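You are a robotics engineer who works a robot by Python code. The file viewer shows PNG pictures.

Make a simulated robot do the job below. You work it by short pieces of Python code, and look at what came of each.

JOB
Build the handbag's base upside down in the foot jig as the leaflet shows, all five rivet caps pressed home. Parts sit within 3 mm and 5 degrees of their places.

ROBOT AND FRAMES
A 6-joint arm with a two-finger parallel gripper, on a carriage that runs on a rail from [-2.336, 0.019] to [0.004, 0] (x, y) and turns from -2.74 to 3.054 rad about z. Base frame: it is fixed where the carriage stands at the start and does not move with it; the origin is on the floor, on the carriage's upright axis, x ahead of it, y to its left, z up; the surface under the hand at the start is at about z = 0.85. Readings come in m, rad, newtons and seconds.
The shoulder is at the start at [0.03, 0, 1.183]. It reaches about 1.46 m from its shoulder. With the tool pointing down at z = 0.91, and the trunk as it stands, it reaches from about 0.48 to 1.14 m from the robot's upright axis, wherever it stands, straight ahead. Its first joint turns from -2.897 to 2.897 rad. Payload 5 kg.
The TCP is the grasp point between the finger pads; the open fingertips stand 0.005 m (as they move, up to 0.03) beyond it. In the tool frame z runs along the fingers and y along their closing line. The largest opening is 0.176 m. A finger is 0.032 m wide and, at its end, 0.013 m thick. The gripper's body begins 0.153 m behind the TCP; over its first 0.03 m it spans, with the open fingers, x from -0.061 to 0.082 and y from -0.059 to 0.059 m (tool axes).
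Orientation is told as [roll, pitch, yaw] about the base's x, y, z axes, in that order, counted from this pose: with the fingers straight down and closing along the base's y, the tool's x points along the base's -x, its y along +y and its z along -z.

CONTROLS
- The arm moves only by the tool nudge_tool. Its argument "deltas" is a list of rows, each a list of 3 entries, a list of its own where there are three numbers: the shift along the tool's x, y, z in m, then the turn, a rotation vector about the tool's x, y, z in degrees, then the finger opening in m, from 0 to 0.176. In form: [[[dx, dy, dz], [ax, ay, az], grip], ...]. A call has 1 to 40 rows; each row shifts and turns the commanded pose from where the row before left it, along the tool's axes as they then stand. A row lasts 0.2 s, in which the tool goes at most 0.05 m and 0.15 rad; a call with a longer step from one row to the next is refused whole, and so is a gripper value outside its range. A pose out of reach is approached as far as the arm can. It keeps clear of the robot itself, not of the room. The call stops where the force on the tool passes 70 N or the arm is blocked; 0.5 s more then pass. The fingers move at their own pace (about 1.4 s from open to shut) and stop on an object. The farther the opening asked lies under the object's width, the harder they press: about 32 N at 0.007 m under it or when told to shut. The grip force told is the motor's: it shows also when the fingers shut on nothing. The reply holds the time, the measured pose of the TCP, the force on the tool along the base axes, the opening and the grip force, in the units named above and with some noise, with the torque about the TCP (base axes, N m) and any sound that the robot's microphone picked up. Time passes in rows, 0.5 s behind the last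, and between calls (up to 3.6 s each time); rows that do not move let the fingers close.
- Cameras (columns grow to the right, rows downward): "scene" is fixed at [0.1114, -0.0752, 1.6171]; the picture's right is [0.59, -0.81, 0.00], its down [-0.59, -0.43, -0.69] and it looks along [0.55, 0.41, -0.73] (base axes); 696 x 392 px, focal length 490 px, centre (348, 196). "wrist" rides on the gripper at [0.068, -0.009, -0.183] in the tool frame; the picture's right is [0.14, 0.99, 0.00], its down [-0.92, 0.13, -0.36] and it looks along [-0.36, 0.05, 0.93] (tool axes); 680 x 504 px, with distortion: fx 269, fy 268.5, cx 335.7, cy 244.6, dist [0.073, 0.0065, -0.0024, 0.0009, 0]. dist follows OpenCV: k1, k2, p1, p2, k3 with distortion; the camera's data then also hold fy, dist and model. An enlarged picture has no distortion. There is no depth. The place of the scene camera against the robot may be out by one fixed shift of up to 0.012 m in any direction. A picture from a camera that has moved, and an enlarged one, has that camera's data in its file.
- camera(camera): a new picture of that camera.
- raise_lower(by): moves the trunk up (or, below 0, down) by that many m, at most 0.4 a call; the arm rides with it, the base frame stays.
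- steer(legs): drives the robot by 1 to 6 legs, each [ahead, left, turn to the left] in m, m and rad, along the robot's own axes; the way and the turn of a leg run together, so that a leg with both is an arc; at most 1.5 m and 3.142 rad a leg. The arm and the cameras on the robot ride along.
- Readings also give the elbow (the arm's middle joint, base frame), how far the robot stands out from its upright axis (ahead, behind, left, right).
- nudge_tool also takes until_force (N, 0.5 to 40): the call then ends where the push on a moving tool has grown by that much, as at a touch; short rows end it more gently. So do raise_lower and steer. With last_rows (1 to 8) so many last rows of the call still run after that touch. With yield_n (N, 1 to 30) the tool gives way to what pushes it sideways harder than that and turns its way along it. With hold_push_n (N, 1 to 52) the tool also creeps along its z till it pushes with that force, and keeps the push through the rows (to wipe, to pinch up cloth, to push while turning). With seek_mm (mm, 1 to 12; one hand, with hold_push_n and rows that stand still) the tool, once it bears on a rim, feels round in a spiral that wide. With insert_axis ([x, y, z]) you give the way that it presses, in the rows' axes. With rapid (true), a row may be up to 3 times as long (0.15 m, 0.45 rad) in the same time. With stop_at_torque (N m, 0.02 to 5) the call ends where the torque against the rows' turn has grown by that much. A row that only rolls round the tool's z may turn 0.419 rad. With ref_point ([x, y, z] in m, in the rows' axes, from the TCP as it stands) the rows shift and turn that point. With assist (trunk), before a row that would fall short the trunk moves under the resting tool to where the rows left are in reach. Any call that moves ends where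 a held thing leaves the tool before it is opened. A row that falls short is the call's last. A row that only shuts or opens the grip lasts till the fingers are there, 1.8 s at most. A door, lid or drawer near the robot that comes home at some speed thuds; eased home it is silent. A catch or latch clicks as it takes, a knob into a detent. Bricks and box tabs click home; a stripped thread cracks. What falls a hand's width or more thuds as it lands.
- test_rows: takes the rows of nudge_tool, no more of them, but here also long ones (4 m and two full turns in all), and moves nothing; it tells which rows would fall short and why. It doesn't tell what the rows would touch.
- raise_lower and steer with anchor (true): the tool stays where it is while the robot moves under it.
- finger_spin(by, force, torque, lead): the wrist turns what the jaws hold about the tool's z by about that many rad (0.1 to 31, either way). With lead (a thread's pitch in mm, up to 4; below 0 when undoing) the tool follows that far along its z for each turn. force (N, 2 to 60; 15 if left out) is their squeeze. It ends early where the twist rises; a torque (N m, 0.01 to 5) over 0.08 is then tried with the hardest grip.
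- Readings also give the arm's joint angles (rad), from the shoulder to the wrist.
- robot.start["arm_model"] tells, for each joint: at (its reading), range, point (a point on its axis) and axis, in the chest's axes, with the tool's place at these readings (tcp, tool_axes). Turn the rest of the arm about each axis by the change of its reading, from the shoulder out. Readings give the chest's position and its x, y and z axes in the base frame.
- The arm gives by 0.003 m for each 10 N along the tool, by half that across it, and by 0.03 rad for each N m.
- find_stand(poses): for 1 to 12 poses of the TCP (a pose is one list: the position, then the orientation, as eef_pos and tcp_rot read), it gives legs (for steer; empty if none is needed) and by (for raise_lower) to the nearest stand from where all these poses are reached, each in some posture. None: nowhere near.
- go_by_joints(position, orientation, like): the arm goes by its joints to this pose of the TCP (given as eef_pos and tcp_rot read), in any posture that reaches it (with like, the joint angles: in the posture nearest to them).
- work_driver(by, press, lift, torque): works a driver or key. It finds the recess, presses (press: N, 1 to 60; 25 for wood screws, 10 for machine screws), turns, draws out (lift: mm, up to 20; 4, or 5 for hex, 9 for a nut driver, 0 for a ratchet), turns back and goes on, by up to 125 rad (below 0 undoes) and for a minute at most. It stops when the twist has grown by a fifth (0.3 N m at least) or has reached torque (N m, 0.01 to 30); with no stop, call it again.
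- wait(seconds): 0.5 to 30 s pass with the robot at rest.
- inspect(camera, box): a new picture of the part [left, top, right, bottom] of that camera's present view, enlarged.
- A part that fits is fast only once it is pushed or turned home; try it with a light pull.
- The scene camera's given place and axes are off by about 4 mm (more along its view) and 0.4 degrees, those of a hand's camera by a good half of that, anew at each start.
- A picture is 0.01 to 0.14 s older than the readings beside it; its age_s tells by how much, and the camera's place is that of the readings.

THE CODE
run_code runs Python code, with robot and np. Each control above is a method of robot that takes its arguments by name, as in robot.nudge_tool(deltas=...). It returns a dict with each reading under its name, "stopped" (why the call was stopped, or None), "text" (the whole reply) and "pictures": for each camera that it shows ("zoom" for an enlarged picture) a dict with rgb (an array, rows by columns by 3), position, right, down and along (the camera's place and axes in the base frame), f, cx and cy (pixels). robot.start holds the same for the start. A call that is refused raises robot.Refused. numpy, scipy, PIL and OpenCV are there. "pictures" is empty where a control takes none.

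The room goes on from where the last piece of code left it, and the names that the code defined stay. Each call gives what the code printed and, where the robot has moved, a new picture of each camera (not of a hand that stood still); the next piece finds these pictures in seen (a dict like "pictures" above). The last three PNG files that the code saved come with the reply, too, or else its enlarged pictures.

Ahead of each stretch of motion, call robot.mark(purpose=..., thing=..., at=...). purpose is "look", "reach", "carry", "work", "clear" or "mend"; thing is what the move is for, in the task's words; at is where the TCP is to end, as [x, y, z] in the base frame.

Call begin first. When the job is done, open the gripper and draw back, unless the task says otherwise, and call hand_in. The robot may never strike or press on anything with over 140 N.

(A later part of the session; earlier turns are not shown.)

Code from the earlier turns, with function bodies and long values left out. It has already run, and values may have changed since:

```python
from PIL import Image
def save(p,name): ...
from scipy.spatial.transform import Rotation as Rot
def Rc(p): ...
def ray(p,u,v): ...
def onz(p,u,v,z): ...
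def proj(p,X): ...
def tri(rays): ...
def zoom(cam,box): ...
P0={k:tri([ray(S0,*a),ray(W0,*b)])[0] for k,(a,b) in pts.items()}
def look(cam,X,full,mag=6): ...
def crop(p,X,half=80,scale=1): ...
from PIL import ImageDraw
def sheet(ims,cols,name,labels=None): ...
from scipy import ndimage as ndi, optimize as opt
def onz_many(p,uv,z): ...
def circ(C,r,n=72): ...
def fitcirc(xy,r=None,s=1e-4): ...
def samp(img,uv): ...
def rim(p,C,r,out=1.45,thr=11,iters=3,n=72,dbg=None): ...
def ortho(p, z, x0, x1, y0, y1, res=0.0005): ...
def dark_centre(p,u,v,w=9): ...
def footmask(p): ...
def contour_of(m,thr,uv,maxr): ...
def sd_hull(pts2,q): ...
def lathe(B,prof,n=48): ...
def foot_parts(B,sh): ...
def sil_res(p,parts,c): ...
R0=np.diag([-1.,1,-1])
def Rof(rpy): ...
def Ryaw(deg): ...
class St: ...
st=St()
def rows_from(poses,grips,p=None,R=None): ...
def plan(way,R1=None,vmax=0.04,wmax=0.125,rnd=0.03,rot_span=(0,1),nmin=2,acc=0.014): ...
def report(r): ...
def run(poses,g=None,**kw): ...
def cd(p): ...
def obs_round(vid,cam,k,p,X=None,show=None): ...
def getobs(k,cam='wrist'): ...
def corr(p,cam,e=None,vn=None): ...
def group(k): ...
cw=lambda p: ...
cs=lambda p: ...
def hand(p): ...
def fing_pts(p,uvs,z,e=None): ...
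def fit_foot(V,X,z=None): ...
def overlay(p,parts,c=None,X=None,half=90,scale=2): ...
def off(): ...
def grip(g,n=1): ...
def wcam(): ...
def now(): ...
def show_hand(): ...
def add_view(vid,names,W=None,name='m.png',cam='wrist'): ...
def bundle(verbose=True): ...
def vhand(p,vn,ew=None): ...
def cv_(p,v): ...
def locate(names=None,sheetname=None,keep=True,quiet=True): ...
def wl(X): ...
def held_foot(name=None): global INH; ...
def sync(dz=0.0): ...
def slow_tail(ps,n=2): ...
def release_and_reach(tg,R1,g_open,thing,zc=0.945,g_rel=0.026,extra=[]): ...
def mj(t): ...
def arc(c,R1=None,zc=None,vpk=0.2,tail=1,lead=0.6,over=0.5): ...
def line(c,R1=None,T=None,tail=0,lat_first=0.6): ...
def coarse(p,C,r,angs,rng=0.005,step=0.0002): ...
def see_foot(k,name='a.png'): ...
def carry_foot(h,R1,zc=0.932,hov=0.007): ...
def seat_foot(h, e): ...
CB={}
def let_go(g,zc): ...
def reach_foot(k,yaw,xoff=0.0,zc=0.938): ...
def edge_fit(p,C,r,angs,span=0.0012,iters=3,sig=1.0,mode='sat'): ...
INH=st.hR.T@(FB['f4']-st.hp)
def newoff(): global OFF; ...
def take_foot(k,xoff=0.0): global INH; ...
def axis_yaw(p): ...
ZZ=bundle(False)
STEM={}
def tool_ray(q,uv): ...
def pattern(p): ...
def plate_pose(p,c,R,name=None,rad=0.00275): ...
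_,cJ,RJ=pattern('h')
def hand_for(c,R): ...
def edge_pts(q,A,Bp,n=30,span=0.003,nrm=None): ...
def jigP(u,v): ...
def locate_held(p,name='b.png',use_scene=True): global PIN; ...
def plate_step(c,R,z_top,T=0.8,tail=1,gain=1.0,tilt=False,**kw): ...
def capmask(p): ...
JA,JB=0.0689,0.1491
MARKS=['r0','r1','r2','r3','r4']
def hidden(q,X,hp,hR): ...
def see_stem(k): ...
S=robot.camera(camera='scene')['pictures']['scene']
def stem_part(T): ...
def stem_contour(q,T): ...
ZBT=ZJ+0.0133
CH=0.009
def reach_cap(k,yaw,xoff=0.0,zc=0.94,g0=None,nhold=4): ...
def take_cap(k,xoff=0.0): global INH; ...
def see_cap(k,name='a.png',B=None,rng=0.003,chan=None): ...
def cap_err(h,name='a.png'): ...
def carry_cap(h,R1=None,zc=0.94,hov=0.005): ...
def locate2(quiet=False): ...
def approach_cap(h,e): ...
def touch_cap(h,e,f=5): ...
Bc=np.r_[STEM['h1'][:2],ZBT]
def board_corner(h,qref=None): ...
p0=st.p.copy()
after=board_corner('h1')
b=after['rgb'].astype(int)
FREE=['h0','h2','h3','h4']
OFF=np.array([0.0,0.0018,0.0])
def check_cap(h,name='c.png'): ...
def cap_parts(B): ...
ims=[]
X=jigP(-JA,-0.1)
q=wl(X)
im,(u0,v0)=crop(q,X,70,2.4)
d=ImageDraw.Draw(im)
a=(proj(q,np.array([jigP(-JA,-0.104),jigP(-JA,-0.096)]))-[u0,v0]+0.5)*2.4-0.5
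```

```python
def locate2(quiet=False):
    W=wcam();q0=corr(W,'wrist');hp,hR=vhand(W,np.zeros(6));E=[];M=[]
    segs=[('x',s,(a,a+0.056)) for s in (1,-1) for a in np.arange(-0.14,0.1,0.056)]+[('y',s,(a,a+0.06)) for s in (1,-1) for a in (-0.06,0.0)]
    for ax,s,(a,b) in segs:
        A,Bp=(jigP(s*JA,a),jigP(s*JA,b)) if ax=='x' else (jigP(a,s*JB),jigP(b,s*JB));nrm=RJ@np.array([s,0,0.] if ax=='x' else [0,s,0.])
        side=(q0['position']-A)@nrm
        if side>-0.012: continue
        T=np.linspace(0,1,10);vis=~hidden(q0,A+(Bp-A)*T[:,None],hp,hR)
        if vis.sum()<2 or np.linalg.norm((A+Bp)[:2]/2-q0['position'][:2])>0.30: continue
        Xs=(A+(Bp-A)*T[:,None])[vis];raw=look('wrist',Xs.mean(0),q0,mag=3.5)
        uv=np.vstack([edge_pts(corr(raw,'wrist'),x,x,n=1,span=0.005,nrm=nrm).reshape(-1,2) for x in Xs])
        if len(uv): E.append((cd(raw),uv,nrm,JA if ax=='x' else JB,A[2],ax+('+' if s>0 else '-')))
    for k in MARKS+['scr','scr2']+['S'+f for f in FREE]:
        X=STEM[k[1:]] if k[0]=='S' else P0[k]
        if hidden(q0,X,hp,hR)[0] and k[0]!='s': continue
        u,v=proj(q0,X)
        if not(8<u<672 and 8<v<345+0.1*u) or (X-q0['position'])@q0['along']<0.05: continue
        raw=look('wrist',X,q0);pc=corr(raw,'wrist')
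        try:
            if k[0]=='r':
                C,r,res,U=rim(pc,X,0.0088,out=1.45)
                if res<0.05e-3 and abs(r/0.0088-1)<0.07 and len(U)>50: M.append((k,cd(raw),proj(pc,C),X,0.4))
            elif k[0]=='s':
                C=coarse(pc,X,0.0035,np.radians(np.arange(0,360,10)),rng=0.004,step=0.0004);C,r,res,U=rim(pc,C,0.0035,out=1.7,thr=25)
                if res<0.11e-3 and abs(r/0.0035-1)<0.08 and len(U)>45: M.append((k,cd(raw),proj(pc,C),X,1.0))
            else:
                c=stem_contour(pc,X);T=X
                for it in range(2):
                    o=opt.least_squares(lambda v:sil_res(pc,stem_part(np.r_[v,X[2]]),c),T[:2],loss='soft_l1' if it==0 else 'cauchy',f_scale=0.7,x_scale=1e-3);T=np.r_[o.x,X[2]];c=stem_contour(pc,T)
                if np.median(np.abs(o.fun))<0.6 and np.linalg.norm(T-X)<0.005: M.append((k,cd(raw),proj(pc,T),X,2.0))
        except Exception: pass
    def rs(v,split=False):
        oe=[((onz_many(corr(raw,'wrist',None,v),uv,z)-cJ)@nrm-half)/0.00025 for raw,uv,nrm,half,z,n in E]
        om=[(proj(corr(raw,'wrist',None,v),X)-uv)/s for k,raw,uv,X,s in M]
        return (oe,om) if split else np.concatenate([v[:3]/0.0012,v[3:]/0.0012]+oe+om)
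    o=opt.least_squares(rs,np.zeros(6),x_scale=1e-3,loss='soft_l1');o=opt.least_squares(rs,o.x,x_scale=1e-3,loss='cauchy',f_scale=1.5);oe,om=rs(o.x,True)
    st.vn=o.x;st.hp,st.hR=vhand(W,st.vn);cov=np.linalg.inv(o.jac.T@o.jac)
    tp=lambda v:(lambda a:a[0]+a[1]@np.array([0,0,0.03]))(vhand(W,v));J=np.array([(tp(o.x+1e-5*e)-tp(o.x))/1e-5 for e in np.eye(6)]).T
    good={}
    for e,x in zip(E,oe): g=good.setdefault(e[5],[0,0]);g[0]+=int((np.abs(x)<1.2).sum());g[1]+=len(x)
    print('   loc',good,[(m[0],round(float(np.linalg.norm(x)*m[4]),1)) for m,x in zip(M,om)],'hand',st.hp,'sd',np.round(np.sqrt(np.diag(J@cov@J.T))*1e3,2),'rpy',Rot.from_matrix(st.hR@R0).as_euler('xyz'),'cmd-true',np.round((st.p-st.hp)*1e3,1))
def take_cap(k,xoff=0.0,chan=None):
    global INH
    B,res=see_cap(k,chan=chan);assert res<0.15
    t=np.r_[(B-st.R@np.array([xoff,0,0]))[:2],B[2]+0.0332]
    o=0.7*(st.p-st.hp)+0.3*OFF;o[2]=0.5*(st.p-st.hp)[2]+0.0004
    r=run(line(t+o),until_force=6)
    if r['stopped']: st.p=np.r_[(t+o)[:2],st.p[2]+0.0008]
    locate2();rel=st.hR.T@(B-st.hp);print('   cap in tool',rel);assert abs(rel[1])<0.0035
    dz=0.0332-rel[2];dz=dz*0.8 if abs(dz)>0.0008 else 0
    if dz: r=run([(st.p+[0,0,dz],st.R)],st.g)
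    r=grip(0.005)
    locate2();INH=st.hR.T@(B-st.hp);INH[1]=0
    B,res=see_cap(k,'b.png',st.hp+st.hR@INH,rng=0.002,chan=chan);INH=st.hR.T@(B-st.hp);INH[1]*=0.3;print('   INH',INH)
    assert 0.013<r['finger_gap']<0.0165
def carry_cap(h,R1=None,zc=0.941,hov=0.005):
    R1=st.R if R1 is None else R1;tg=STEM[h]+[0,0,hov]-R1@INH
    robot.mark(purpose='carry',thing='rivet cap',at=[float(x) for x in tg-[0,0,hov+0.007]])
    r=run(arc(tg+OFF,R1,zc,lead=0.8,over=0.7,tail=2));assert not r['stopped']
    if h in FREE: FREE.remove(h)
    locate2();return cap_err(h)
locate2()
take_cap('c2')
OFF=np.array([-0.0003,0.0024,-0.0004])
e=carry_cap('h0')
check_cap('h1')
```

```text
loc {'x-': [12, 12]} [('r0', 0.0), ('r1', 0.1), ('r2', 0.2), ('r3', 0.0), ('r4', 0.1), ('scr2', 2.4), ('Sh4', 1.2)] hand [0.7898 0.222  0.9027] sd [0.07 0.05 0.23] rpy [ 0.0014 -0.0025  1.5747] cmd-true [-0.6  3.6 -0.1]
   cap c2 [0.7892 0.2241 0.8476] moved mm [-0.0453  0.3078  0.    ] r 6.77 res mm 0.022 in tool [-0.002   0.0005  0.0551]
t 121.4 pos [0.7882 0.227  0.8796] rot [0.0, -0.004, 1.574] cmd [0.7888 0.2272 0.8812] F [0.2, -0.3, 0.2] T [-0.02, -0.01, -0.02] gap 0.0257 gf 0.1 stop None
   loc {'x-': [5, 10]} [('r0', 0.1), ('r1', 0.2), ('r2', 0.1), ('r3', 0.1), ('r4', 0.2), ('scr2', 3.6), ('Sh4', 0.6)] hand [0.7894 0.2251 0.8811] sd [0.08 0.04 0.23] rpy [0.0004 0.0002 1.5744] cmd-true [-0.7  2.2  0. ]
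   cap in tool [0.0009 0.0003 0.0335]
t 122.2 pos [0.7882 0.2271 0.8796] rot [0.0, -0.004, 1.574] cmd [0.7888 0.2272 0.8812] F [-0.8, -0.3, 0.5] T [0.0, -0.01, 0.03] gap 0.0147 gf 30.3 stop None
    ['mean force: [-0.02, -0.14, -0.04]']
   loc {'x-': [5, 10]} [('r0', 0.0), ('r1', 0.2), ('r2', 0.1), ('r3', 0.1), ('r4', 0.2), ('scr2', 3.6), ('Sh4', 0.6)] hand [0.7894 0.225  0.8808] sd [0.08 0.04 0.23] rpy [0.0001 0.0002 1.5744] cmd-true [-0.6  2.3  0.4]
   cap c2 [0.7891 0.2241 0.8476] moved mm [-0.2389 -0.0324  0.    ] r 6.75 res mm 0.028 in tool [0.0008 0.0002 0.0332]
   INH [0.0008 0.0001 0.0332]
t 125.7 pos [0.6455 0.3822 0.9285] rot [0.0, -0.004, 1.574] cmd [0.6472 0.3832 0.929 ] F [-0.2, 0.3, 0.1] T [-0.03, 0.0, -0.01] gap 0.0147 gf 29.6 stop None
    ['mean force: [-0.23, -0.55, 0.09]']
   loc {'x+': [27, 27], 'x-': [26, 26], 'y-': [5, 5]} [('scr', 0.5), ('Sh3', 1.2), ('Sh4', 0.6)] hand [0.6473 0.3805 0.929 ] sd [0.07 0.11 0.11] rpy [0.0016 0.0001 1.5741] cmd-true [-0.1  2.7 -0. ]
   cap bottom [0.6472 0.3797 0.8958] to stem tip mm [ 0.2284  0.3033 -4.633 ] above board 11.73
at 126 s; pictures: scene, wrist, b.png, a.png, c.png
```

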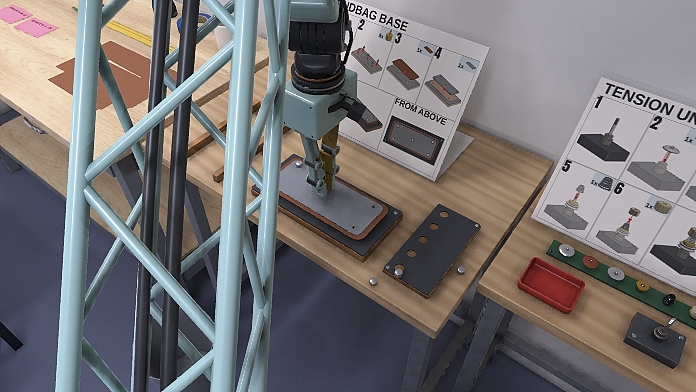

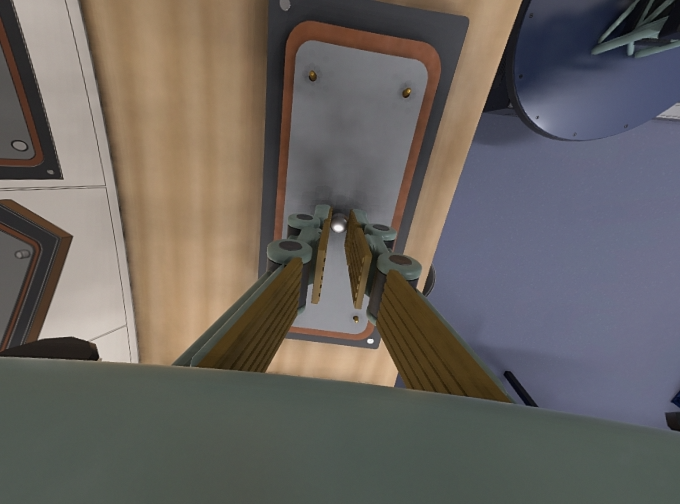

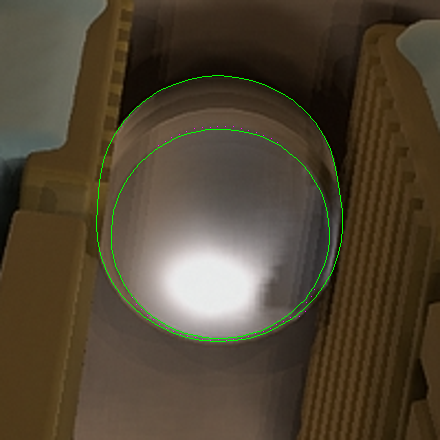

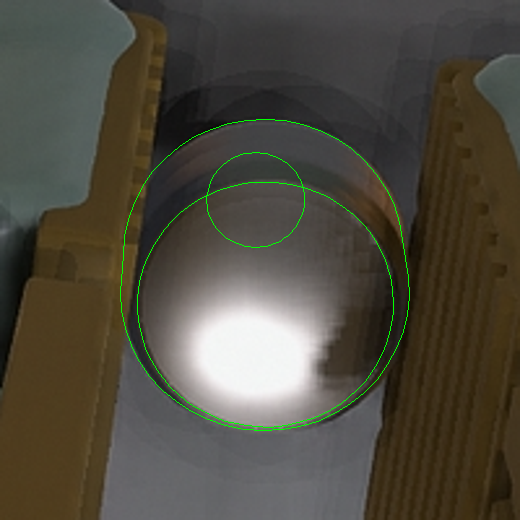

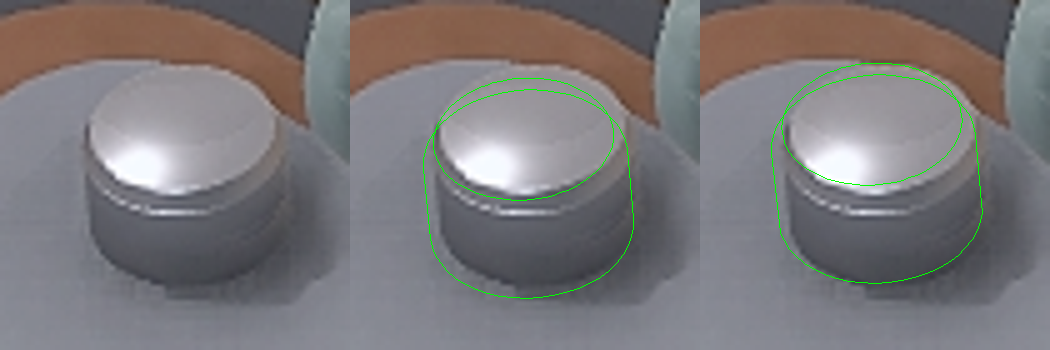

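```python
def press_cap(h,e,f=14):
    robot.mark(purpose='work',thing='rivet cap',at=[float(x) for x in st.hp+e-[0,0,0.0071]])
    before=board_corner(h)
    p0=st.p.copy();l=np.r_[e[:2]*0.75,0];g=-e[2]
    zs=[0.2*g,0.6*g,g-0.0003,g+0.0015,g+0.004,g+0.0065,g+0.0085,g+0.0105,g+0.0125,g+0.0145]
    ps=[(p0+l-[0,0,z],st.R) for z in zs];pe=ps[-1][0]
    ps+=[(pe+[0,0,z],st.R) for z in (0.0008,0.0016,0.0016,0.0016)]
    r=run(ps,until_force=f,last_rows=4)
    locate2();st.p=np.r_[(p0+l)[:2],st.hp[2]+0.0004];e=cap_err(h)
    after=board_corner(h);a=before['rgb'].astype(int);b=after['rgb'].astype(int)
    Image.fromarray(np.vstack([after['rgb'],np.clip(128+(b-a)*2,0,255).astype(np.uint8)])).save('b.png')
    return r,e
r,e=press_cap('h0',e)
```

```text
t 129.0 pos [0.6469 0.3827 0.9175] rot [0.0, -0.002, 1.574] cmd [0.6474 0.3834 0.9114] F [-0.9, 0.9, 3.4] T [-0.01, -0.01, -0.03] gap 0.0147 gf 30.1 stop None
    ['mean force: [-0.54, 0.21, 3.8]', 'a touch in row 11; it went on from row 12', 'heard: snap']
   loc {'x+': [26, 26], 'x-': [26, 26], 'y-': [1, 1]} [('scr', 0.6), ('Sh3', 1.0), ('Sh4', 0.2)] hand [0.6481 0.3806 0.9175] sd [0.06 0.12 0.11] rpy [0.0009 0.0003 1.5743] cmd-true [-0.8  2.8 -6. ]
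   cap bottom [0.648  0.3797 0.8843] to stem tip mm [-0.6     0.2079  6.9231] above board 0.18
at 129 s; pictures: scene, wrist, a.png, b.png
```

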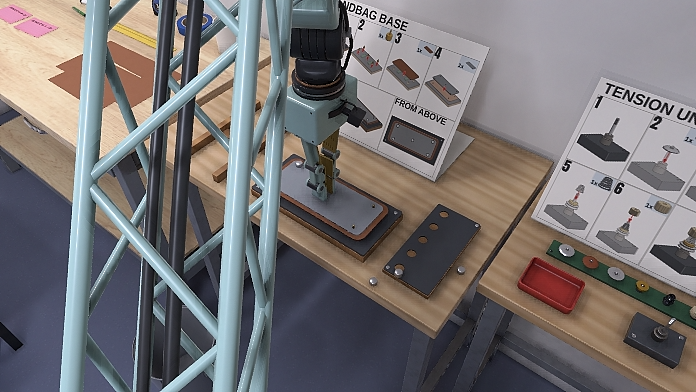

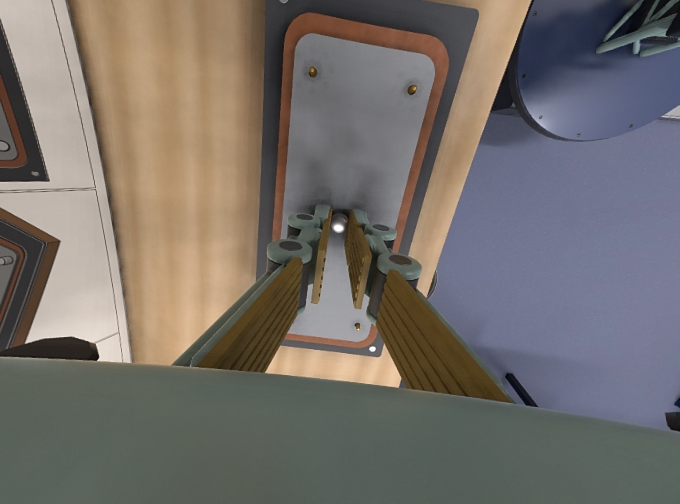

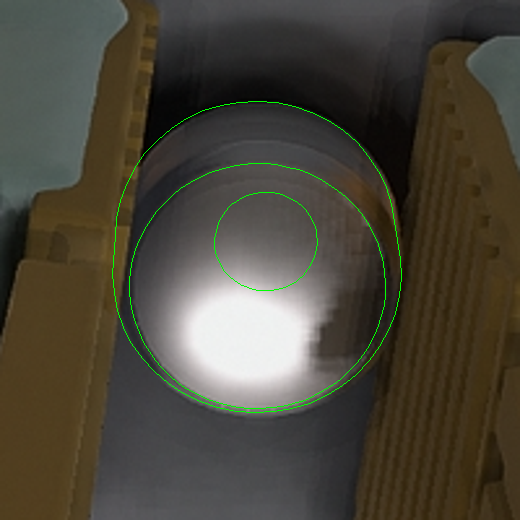

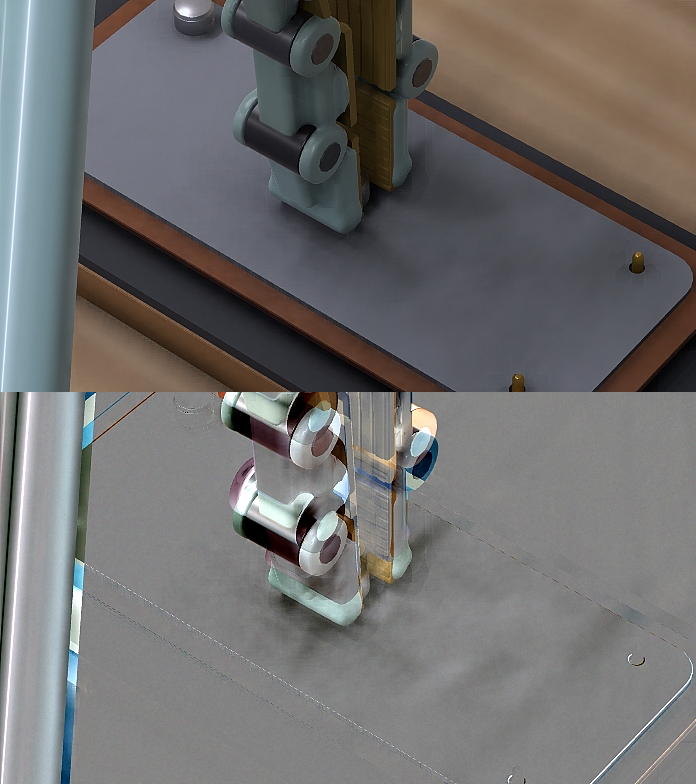

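```python
def pull(h,dz):
    before=board_corner(h);z0=st.hp[2];p0=st.p.copy()
    r=run([(p0+[0,0,z],st.R) for z in (dz*0.6,dz,dz,dz)])
    locate2();print('   rose mm',(st.hp[2]-z0)*1e3);st.p[2]=st.hp[2]+0.0004
    after=board_corner(h);a=before['rgb'].astype(int);b=after['rgb'].astype(int)
    Image.fromarray(np.vstack([after['rgb'],np.clip(128+(b-a)*2,0,255).astype(np.uint8)])).save('b.png')
pull('h0',0.0033)
```

```text
t 129.9 pos [0.6469 0.3825 0.9193] rot [0.0, -0.002, 1.574] cmd [0.6474 0.3834 0.9212] F [1.2, 0.1, -1.9] T [-0.04, 0.03, 0.0] gap 0.0147 gf 29.9 stop None
    ['mean force: [-0.07, 0.07, -1.45]']
   loc {'x+': [26, 26], 'x-': [26, 26], 'y-': [1, 1]} [('scr', 0.8), ('Sh3', 1.6), ('Sh4', 0.3)] hand [0.648  0.3805 0.9195] sd [0.07 0.14 0.12] rpy [ 0.0002 -0.0004  1.5742] cmd-true [-0.6  3.   1.6]
   rose mm 2.0883928508307337
at 130 s; pictures: scene, wrist, b.png
```

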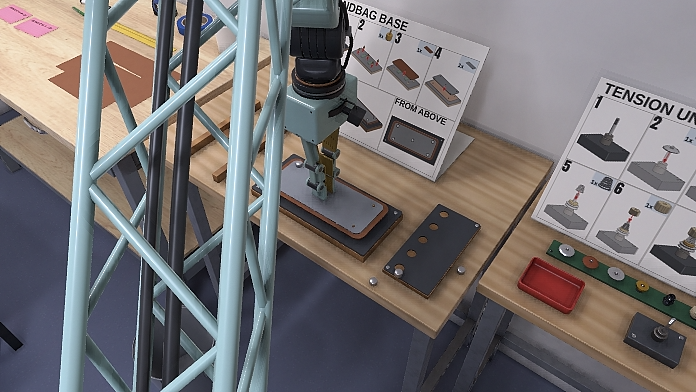

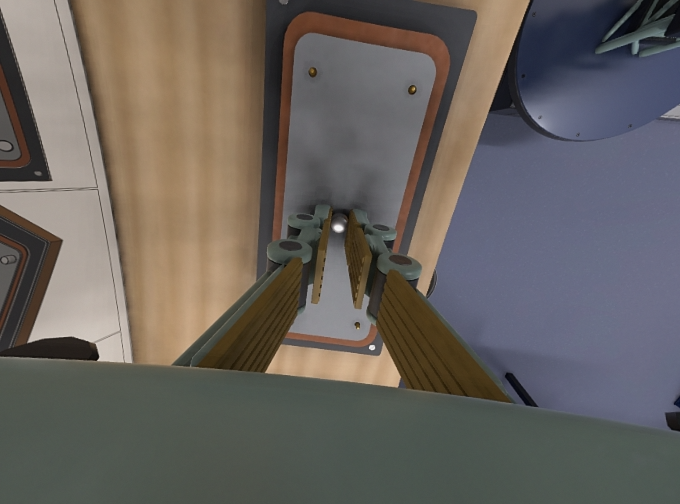

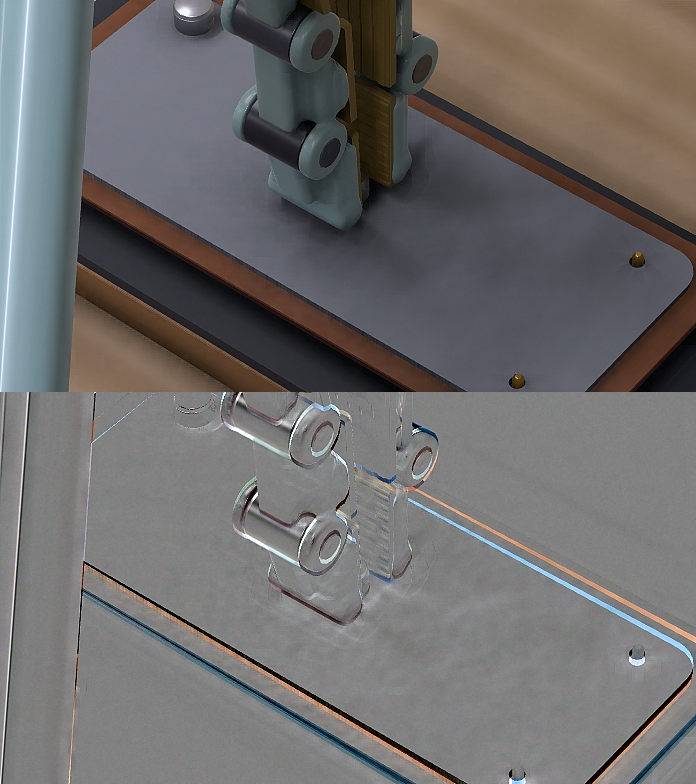

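```python
def set_down(dz):
    p0=st.p.copy();run([(p0-[0,0,dz*0.6],st.R),(p0-[0,0,dz],st.R)])
set_down(0.0022)
let_go(0.023,0.94)
OFF=np.array([-0.0003,0.0027,0.0])
reach_cap('c3',90,-0.003,zc=0.941)
take_cap('c3',-0.003)
```

```text
t 130.6 pos [0.6467 0.3825 0.9174] rot [0.0, -0.002, 1.574] cmd [0.6474 0.3834 0.9177] F [0.7, -0.4, -1.9] T [0.01, -0.02, 0.02] gap 0.0147 gf 29.8 stop None
t 131.2 pos [0.6467 0.3825 0.9178] rot [-0.002, -0.004, 1.574] cmd [0.6474 0.3834 0.9177] F [-0.8, -0.4, -0.5] T [0.01, -0.02, 0.0] gap 0.0229 gf 0.1 stop None
    ['mean force: [-0.17, 0.01, -0.38]']
t 134.8 pos [0.6701 0.0697 0.905 ] rot [-0.002, -0.006, 1.574] cmd [0.6708 0.0705 0.9026] F [1.2, -1.1, 0.2] T [0.02, 0.03, 0.02] gap 0.0262 gf 0.1 stop None
   loc {} [('r1', 0.0)] hand [0.6706 0.0675 0.9045] sd [0.21 0.71 0.99] rpy [ 0.0007 -0.0003  1.5745] cmd-true [ 0.2  3.  -1.9]
   cap c3 [0.6711 0.0713 0.8476] moved mm [0.034  0.4484 0.    ] r 6.78 res mm 0.022 in tool [-0.0037 -0.0006  0.0569]
t 136.3 pos [0.6693 0.0711 0.8819] rot [-0.001, -0.002, 1.574] cmd [0.6712 0.0712 0.8803] F [0.1, -0.3, 0.8] T [-0.03, -0.02, 0.01] gap 0.0262 gf 0.1 stop None
   loc {} [('r1', 0.0)] hand [0.671  0.0671 0.8827] sd [0.22 0.75 0.96] rpy [-0.0032 -0.0019  1.573 ] cmd-true [ 0.2  4.1 -2.5]
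   cap in tool [-0.0041  0.      0.0351]
t 136.8 pos [0.6684 0.0692 0.8806] rot [-0.001, -0.002, 1.574] cmd [0.6712 0.0712 0.8787] F [0.2, 0.3, -1.3] T [0.05, -0.06, 0.01] gap 0.0262 gf 0.1 stop None
t 137.6 pos [0.6685 0.0692 0.8806] rot [-0.001, -0.002, 1.574] cmd [0.6712 0.0712 0.8787] F [0.9, -0.1, 0.1] T [-0.02, -0.01, 0.02] gap 0.0147 gf 25.1 stop None
    ['mean force: [0.33, 0.09, 0.41]']
   loc {} [] hand [0.6708 0.0676 0.8813] sd [1.23 1.23 1.2 ] rpy [-0.0023 -0.0017  1.5738] cmd-true [ 0.4  3.6 -2.6]
   cap c3 [0.6707 0.0719 0.8476] moved mm [-0.2434  0.6333  0.    ] r 6.8 res mm 0.046 in tool [-0.0043  0.0002  0.0337]
   INH [-0.0043  0.0001  0.0337]
at 138 s; pictures: scene, wrist, a.png, b.png
```

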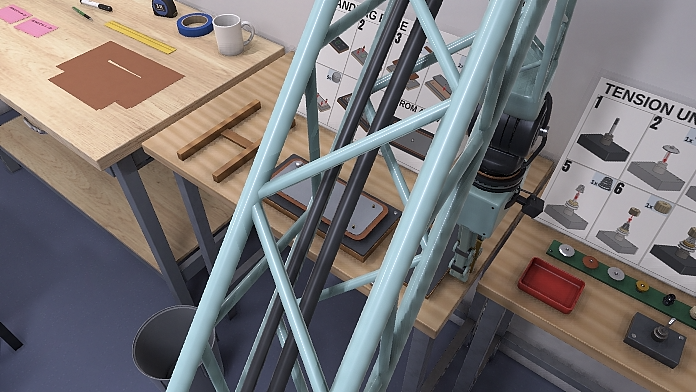

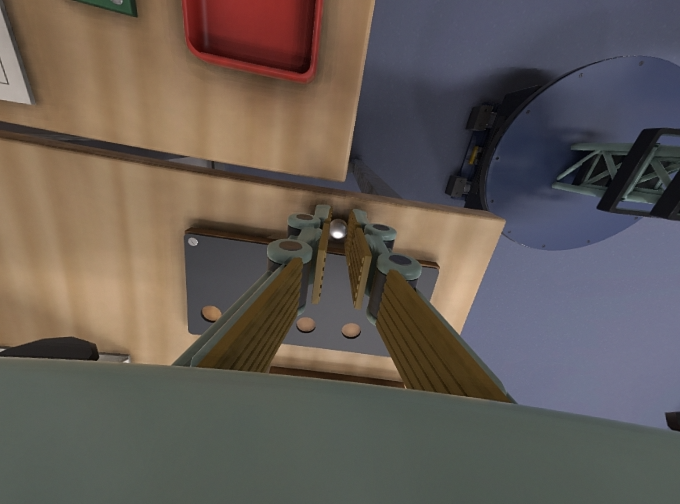

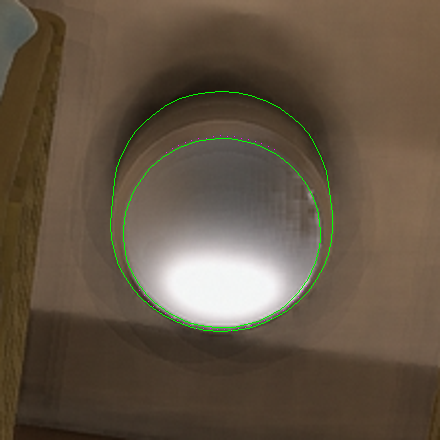

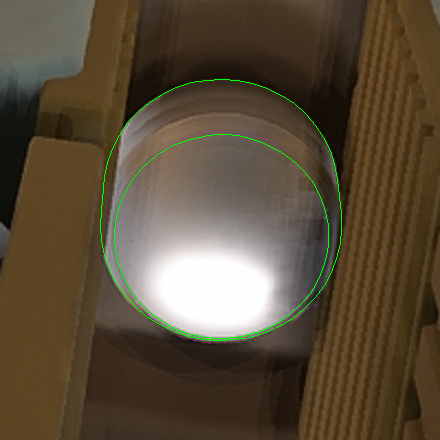

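```python
_hid=hidden
def hidden(q,X,hp,hR):
    X=np.atleast_2d(X)
    if len(X)==1 and abs(X[0,2]-ZZ['rack'])<0.001: return np.zeros(1,bool)
    return _hid(q,X,hp,hR)
locate2();B,res=see_cap('c3','b.png',np.r_[(st.hp+st.hR@INH)[:2],CB['c3'][2]],rng=0.002);INH=st.hR.T@(B-st.hp);INH[1]*=0.3;print(INH)
OFF=np.array([0.0,0.003,-0.0015])
e=carry_cap('h3')
```

```text
loc {} [('r1', 0.0), ('r2', 0.1), ('r4', 0.0)] hand [0.6701 0.0667 0.8809] sd [0.09 0.12 0.19] rpy [-0.0023 -0.0015  1.5739] cmd-true [ 1.2  4.5 -2.1]
   cap c3 [0.6699 0.0709 0.8476] moved mm [-0.1466 -0.1208  0.    ] r 6.79 res mm 0.065 in tool [-0.0042  0.0002  0.0333]
[-0.0042  0.0001  0.0333]
t 141.1 pos [0.679  0.2755 0.9292] rot [-0.001, -0.004, 1.574] cmd [0.6809 0.2785 0.928 ] F [-0.3, -0.2, 1.3] T [0.0, -0.05, -0.02] gap 0.0147 gf 25.4 stop None
    ['mean force: [0.03, 0.14, 0.44]']
   loc {'x+': [3, 3], 'x-': [10, 10]} [('r0', 0.2), ('r1', 0.1), ('r2', 0.2), ('r3', 0.1), ('r4', 0.1), ('scr2', 0.7)] hand [0.6806 0.2736 0.928 ] sd [0.08 0.05 0.13] rpy [-0.0018 -0.0039  1.5742] cmd-true [ 0.2  4.9 -0. ]
   cap bottom [0.6806 0.2779 0.8948] to stem tip mm [ 0.1594  1.7601 -3.5417] above board 10.64
at 141 s; pictures: scene, wrist, b.png, a.png
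```

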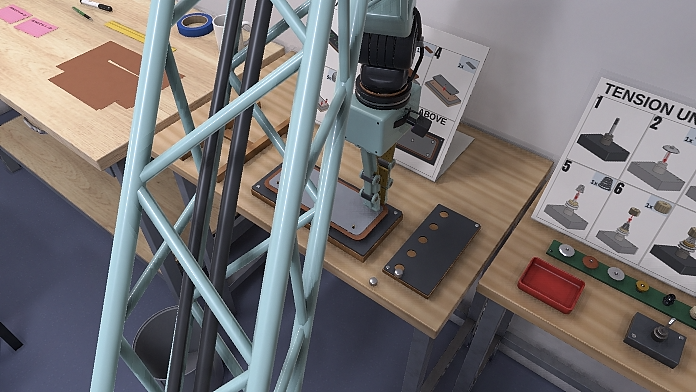

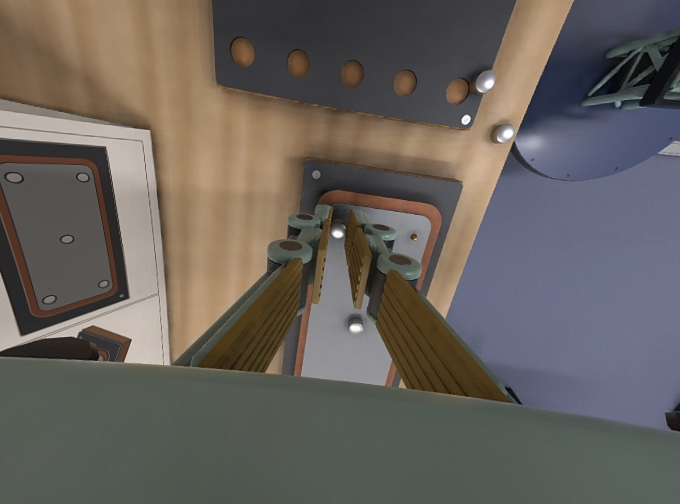

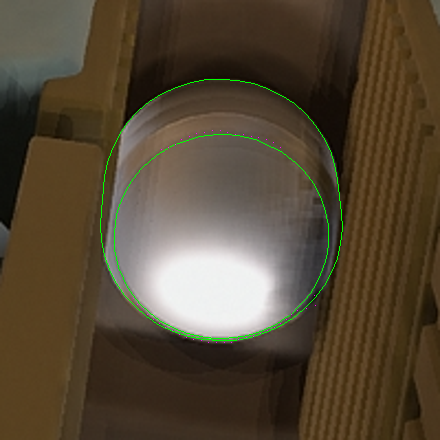

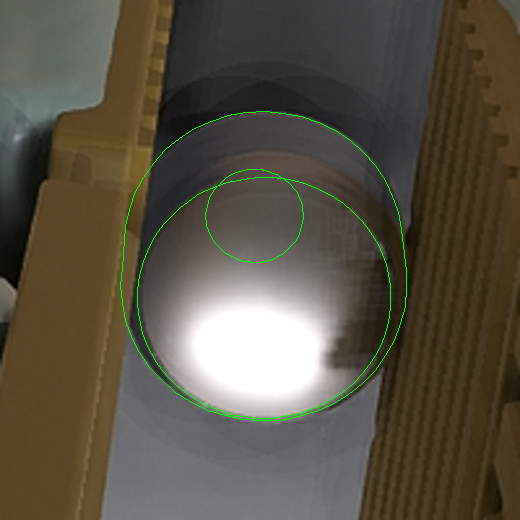

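```python
def press_cap(h,e,f=14):
    robot.mark(purpose='work',thing='rivet cap',at=[float(x) for x in st.hp+e-[0,0,0.0071]])
    before=board_corner(h)
    p0=st.p.copy();l=np.r_[e[:2]*0.7,0];g=-e[2]
    zs=([0.3*g,0.7*g] if g>0.002 else [0.3*g])+[g,g+0.0018,g+0.004,g+0.0065,g+0.0085,g+0.0105,g+0.0125,g+0.0145,g+0.016,g+0.0175]
    ps=[(p0+l-[0,0,z],st.R) for z in zs];pe=ps[-1][0]
    ps+=[(pe+[0,0,z],st.R) for z in (0.0018,0.0034,0.0034,0.0034)]
    r=run(ps,until_force=f,last_rows=4)
    locate2();st.p=np.r_[(p0+l)[:2],st.hp[2]+0.0004];e=cap_err(h)
    after=board_corner(h);a=before['rgb'].astype(int);b=after['rgb'].astype(int)
    Image.fromarray(np.vstack([after['rgb'],np.clip(128+(b-a)*2,0,255).astype(np.uint8)])).save('b.png')
    return r,e
r=run(line(st.p+np.r_[0.0001,0.0012,e[2]+0.0012],T=0.6,tail=1),until_force=4)
locate2();e=cap_err('h3')
if np.linalg.norm(e[:2])<0.0011: r,e=press_cap('h3',e)
```

```text
t 142.1 pos [0.6813 0.2783 0.9258] rot [-0.001, -0.002, 1.574] cmd [0.681  0.2797 0.9256] F [0.5, 0.1, 0.6] T [0.0, 0.04, 0.02] gap 0.0147 gf 24.5 stop None
   loc {'x+': [4, 4], 'x-': [10, 10]} [('r0', 0.2), ('r1', 0.4), ('r2', 0.2), ('r3', 0.2), ('r4', 0.2), ('scr2', 0.6)] hand [0.6817 0.2758 0.9257] sd [0.08 0.06 0.16] rpy [-0.0028 -0.002   1.5748] cmd-true [-0.8  3.9 -0.1]
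   cap bottom [0.6817 0.2801 0.8925] to stem tip mm [-0.9415 -0.391  -1.2379] above board 8.34
t 145.5 pos [0.6802 0.2785 0.9186] rot [-0.001, -0.002, 1.574] cmd [0.6803 0.2794 0.9103] F [0.5, 1.0, -1.7] T [0.0, -0.02, 0.03] gap 0.0147 gf 24.9 stop None
    ['mean force: [0.79, -0.32, -0.68]', 'a touch in row 10; it went on from row 12', 'heard: snap']
   loc {'x+': [3, 3], 'x-': [10, 10]} [('r0', 0.3), ('r1', 0.3), ('r2', 0.0), ('r3', 0.1), ('r4', 0.3), ('scr2', 0.6)] hand [0.6811 0.276  0.9195] sd [0.07 0.06 0.17] rpy [-0.0035 -0.0018  1.5748] cmd-true [-0.8  3.4 -9.2]
   cap bottom [0.6811 0.2802 0.8862] to stem tip mm [-0.3101 -0.5738  4.9868] above board 2.11
at 146 s; pictures: scene, wrist, a.png, b.png
```

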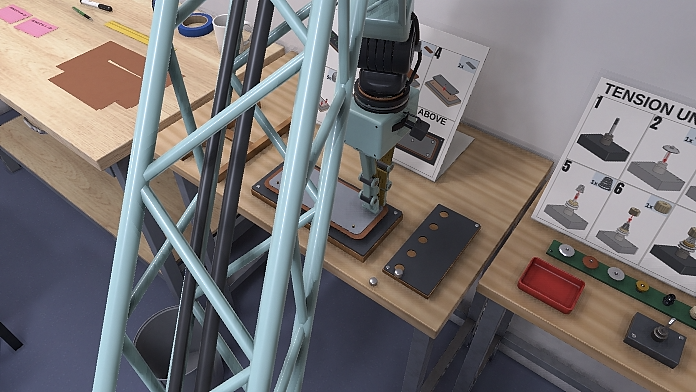

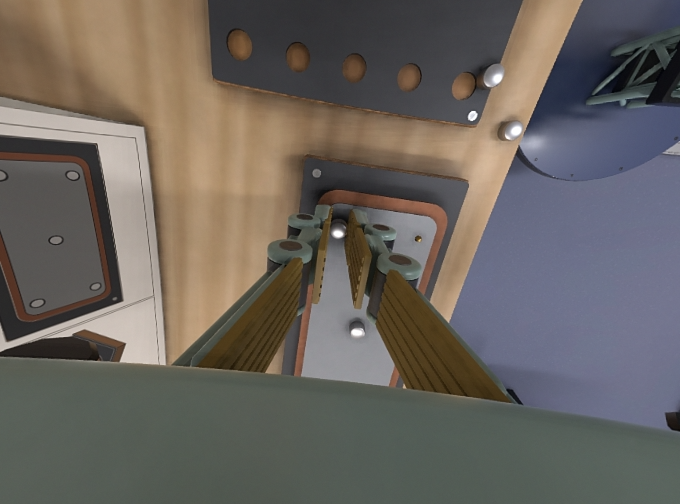

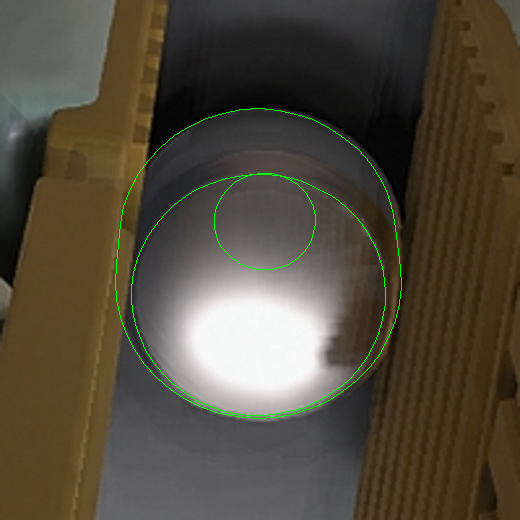

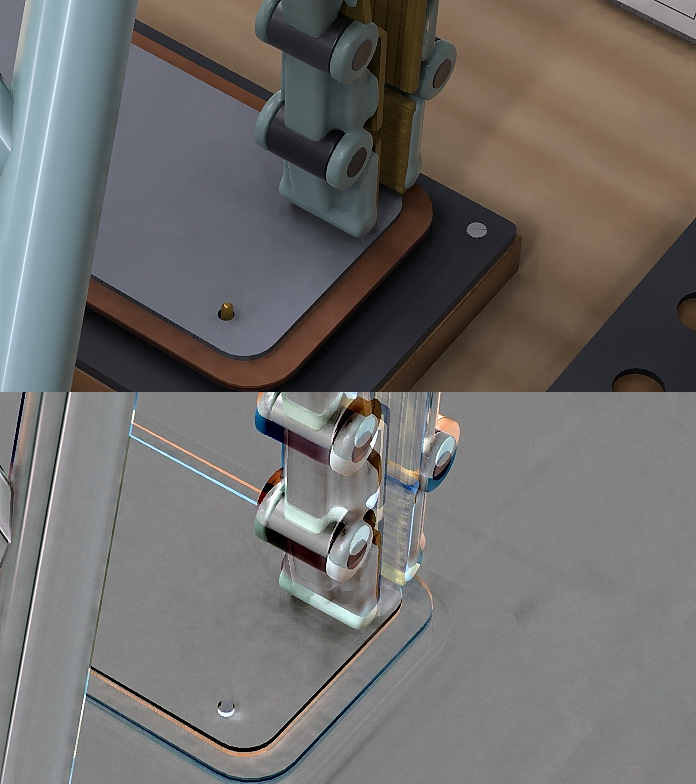

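```python
def reach_cap(k,yaw,xoff=0.0,zc=0.941,g=0.026,sh=np.zeros(3)):
    R1=Ryaw(yaw);st.thing='rivet cap';t=np.r_[(CB[k]-R1@np.array([xoff,0,0]))[:2],CB[k][2]+0.033+0.022]+sh
    robot.mark(purpose='reach',thing='rivet cap',at=[float(x) for x in t-[0,0,0.022]])
    ps=arc(t+OFF,R1,zc,vpk=0.235,lead=0.7,over=0.7,tail=1)
    r=run(ps,[st.g]*4+[g]*(len(ps)-4));assert not r['stopped'];locate2()
set_down(0.0018)
let_go(0.023,0.94)
OFF=np.array([-0.0003,0.0035,0.0])
reach_cap('c5',90,0.002,g=0.023,sh=np.array([-0.0008,0,0]))
B,res=see_cap('c5')
q=corr(zoom('wrist',[240,130,400,290]),'wrist',None,st.vn);im=ortho(q,ZZ['rack'],0.52,0.61,0.14,0.23,0.00015);im.save('b.png')
```

```text
t 146.2 pos [0.6798 0.2787 0.9175] rot [-0.001, -0.002, 1.574] cmd [0.6803 0.2794 0.9181] F [0.9, 0.3, -0.3] T [-0.01, 0.03, -0.03] gap 0.0147 gf 25.9 stop None
t 146.7 pos [0.68   0.2789 0.9179] rot [-0.001, -0.002, 1.574] cmd [0.6803 0.2794 0.9181] F [-0.2, -0.7, 0.2] T [0.03, 0.0, 0.01] gap 0.0227 gf 0.1 stop None
    ['mean force: [0.33, -0.1, 0.07]']
t 149.2 pos [0.5504 0.1908 0.9023] rot [-0.001, -0.002, 1.574] cmd [0.5502 0.1949 0.9026] F [-0.1, -0.2, 0.2] T [0.03, 0.04, 0.02] gap 0.0227 gf 0.1 stop None
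   loc {'x+': [6, 6]} [('r0', 0.1), ('r1', 0.1), ('r2', 0.1), ('r3', 0.2), ('r4', 0.1), ('scr2', 0.6)] hand [0.551  0.1892 0.9027] sd [0.07 0.08 0.26] rpy [-0.0017 -0.002   1.5748] cmd-true [-0.7  5.8 -0.1]
   cap c5 [0.5514 0.1894 0.8476] moved mm [ 0.0907 -0.0769  0.    ] r 6.75 res mm 0.023 in tool [-0.0001 -0.0004  0.0551]
at 149 s; pictures: scene, wrist, a.png, b.png
```

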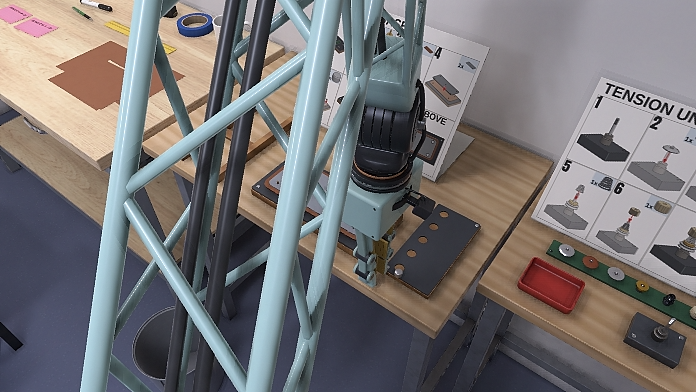

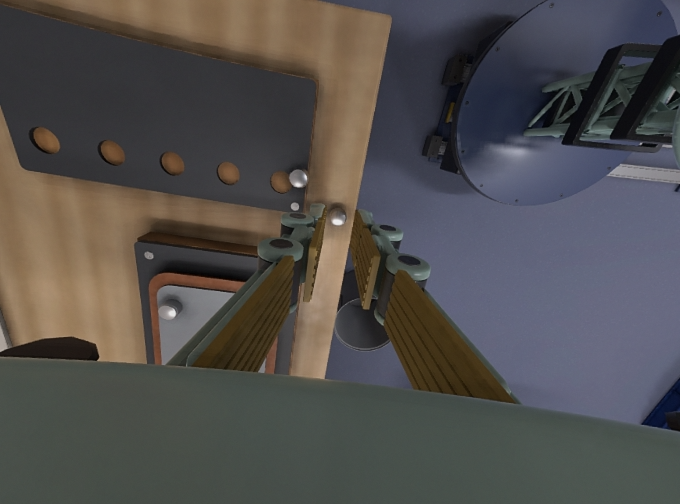

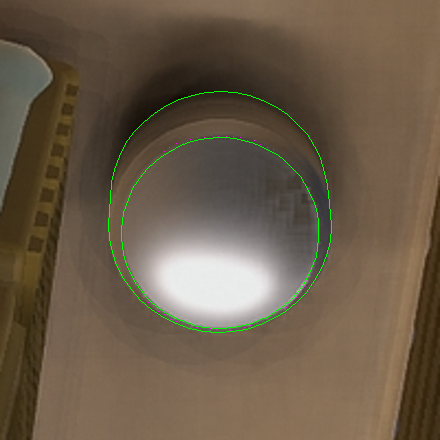

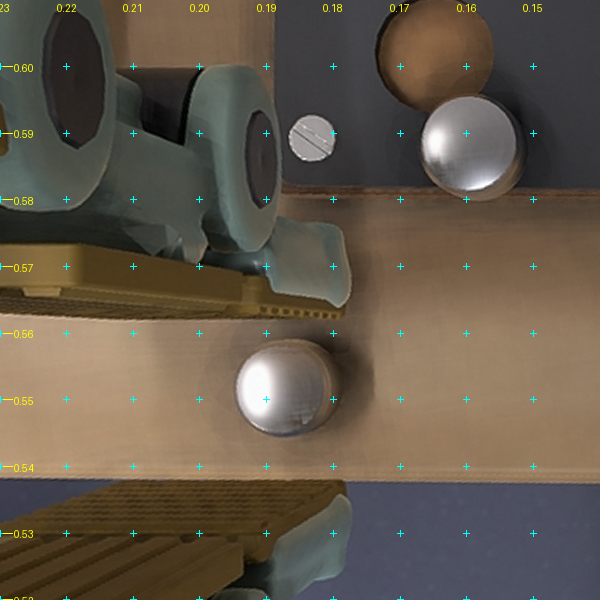

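```python
OFF=np.array([-0.0005,0.0045,0.0])
take_cap('c5',0.001)
OFF=np.array([-0.0003,0.0042,0.0])
e=carry_cap('h4')
```

```text
cap c5 [0.5514 0.1894 0.8476] moved mm [ 0.0855 -0.0807  0.    ] r 6.75 res mm 0.02 in tool [-0.0001 -0.0004  0.0551]
t 150.5 pos [0.5493 0.1933 0.8813] rot [-0.001, -0.002, 1.574] cmd [0.5507 0.1957 0.8812] F [-0.2, 0.0, 0.1] T [-0.01, 0.02, 0.06] gap 0.0227 gf 0.1 stop None
   loc {'x+': [7, 7]} [('r0', 0.0), ('r1', 0.1), ('r2', 0.2), ('r3', 0.2)] hand [0.5502 0.191  0.8816] sd [0.09 0.08 0.27] rpy [-0.0007 -0.0015  1.5746] cmd-true [ 0.5  4.7 -0.4]
   cap in tool [ 0.0017 -0.0011  0.034 ]
t 151.3 pos [0.5493 0.1932 0.8815] rot [-0.001, -0.002, 1.574] cmd [0.5507 0.1957 0.8812] F [0.0, -0.1, 0.1] T [-0.03, -0.01, 0.0] gap 0.0148 gf 26.9 stop None
    ['mean force: [-0.15, 0.16, -0.04]']
   loc {'x+': [7, 7]} [('r0', 0.0), ('r1', 0.1), ('r2', 0.1), ('r3', 0.1)] hand [0.5502 0.1912 0.8818] sd [0.09 0.08 0.27] rpy [-0.0011 -0.0012  1.5744] cmd-true [ 0.5  4.6 -0.6]
   cap c5 [0.5501 0.1893 0.8476] moved mm [-0.1747 -0.0324  0.    ] r 6.74 res mm 0.03 in tool [0.0019 0.0002 0.0342]
   INH [0.0019 0.0001 0.0342]
t 154.0 pos [0.6108 0.2852 0.9306] rot [-0.001, -0.004, 1.574] cmd [0.6124 0.2863 0.9304] F [-0.3, 0.4, -1.0] T [0.03, -0.03, 0.01] gap 0.0148 gf 26.3 stop None
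    ['mean force: [-0.35, 0.43, -0.17]']
   loc {'x+': [16, 16], 'x-': [5, 5]} [('r0', 0.0), ('r1', 0.2), ('r2', 0.3), ('r3', 0.2), ('r4', 0.1), ('scr2', 0.7)] hand [0.6124 0.283  0.9305] sd [0.07 0.07 0.17] rpy [-0.0025 -0.0022  1.5741] cmd-true [ 0.   3.3 -0.1]
   cap bottom [0.6124 0.2812 0.8963] to stem tip mm [ 0.2128 -0.9288 -5.0813] above board 12.18
at 154 s; pictures: scene, wrist, b.png, a.png
```

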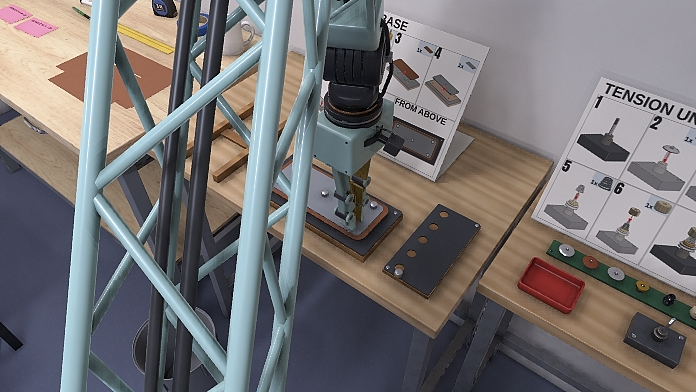

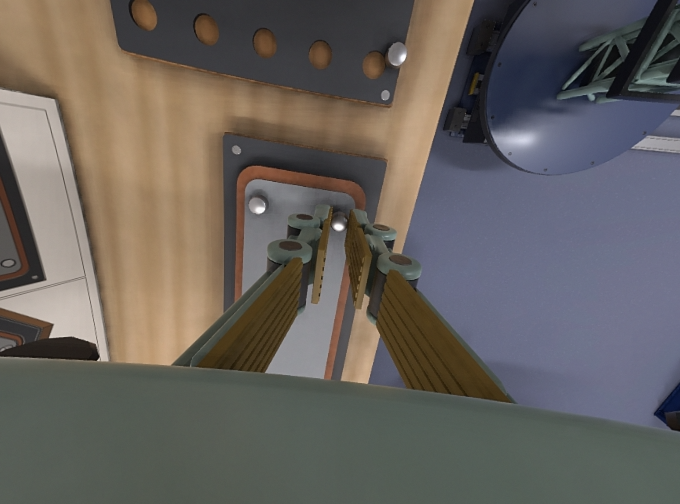

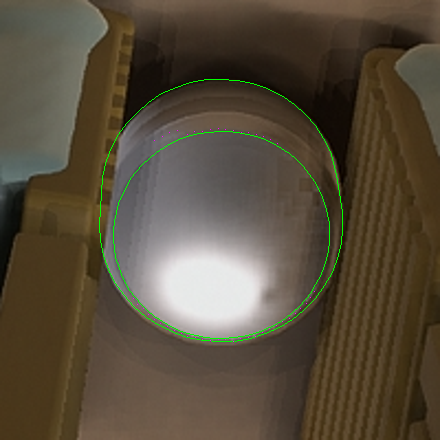

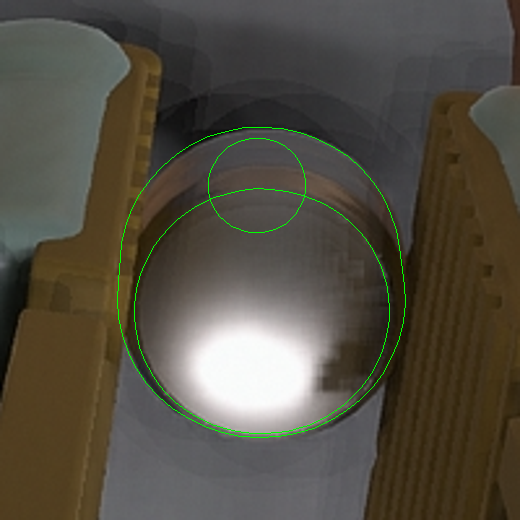

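```python
e=approach_cap('h4',e)
if np.linalg.norm(e[:2])<0.0011: r,e=press_cap('h4',e)
```

```text
t 155.0 pos [0.6106 0.2844 0.9264] rot [-0.001, -0.004, 1.574] cmd [0.6125 0.2856 0.9263] F [-0.6, 0.1, -0.4] T [0.01, -0.02, -0.03] gap 0.0148 gf 26.3 stop None
   loc {'x+': [15, 15], 'x-': [4, 4]} [('r0', 0.1), ('r1', 0.1), ('r2', 0.3), ('r3', 0.1), ('r4', 0.2), ('scr2', 0.5)] hand [0.6128 0.2815 0.9268] sd [0.08 0.08 0.18] rpy [-0.0018 -0.0023  1.5745] cmd-true [-0.3  4.1 -0.5]
   cap bottom [0.6128 0.2797 0.8927] to stem tip mm [-0.2181  0.5492 -1.4338] above board 8.53
t 158.2 pos [0.6126 0.2849 0.9198] rot [-0.002, 0.0, 1.574] cmd [0.6124 0.286  0.9108] F [1.5, -2.5, -0.9] T [-0.11, -0.04, -0.02] gap 0.0148 gf 26.4 stop None
    ['mean force: [1.16, -2.54, -1.26]', 'a touch in row 9; it went on from row 12', 'heard: snap']
   loc {'x+': [16, 16], 'x-': [4, 4]} [('r0', 0.1), ('r1', 0.2), ('r2', 0.2), ('r3', 0.3), ('r4', 0.2), ('scr2', 0.6)] hand [0.613  0.2832 0.9201] sd [0.06 0.06 0.16] rpy [-0.0024  0.0027  1.5746] cmd-true [-0.6  2.8 -9.3]
   cap bottom [0.613  0.2812 0.8859] to stem tip mm [-0.3973 -0.9806  5.3088] above board 1.79
at 158 s; pictures: scene, wrist, a.png, b.png
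```

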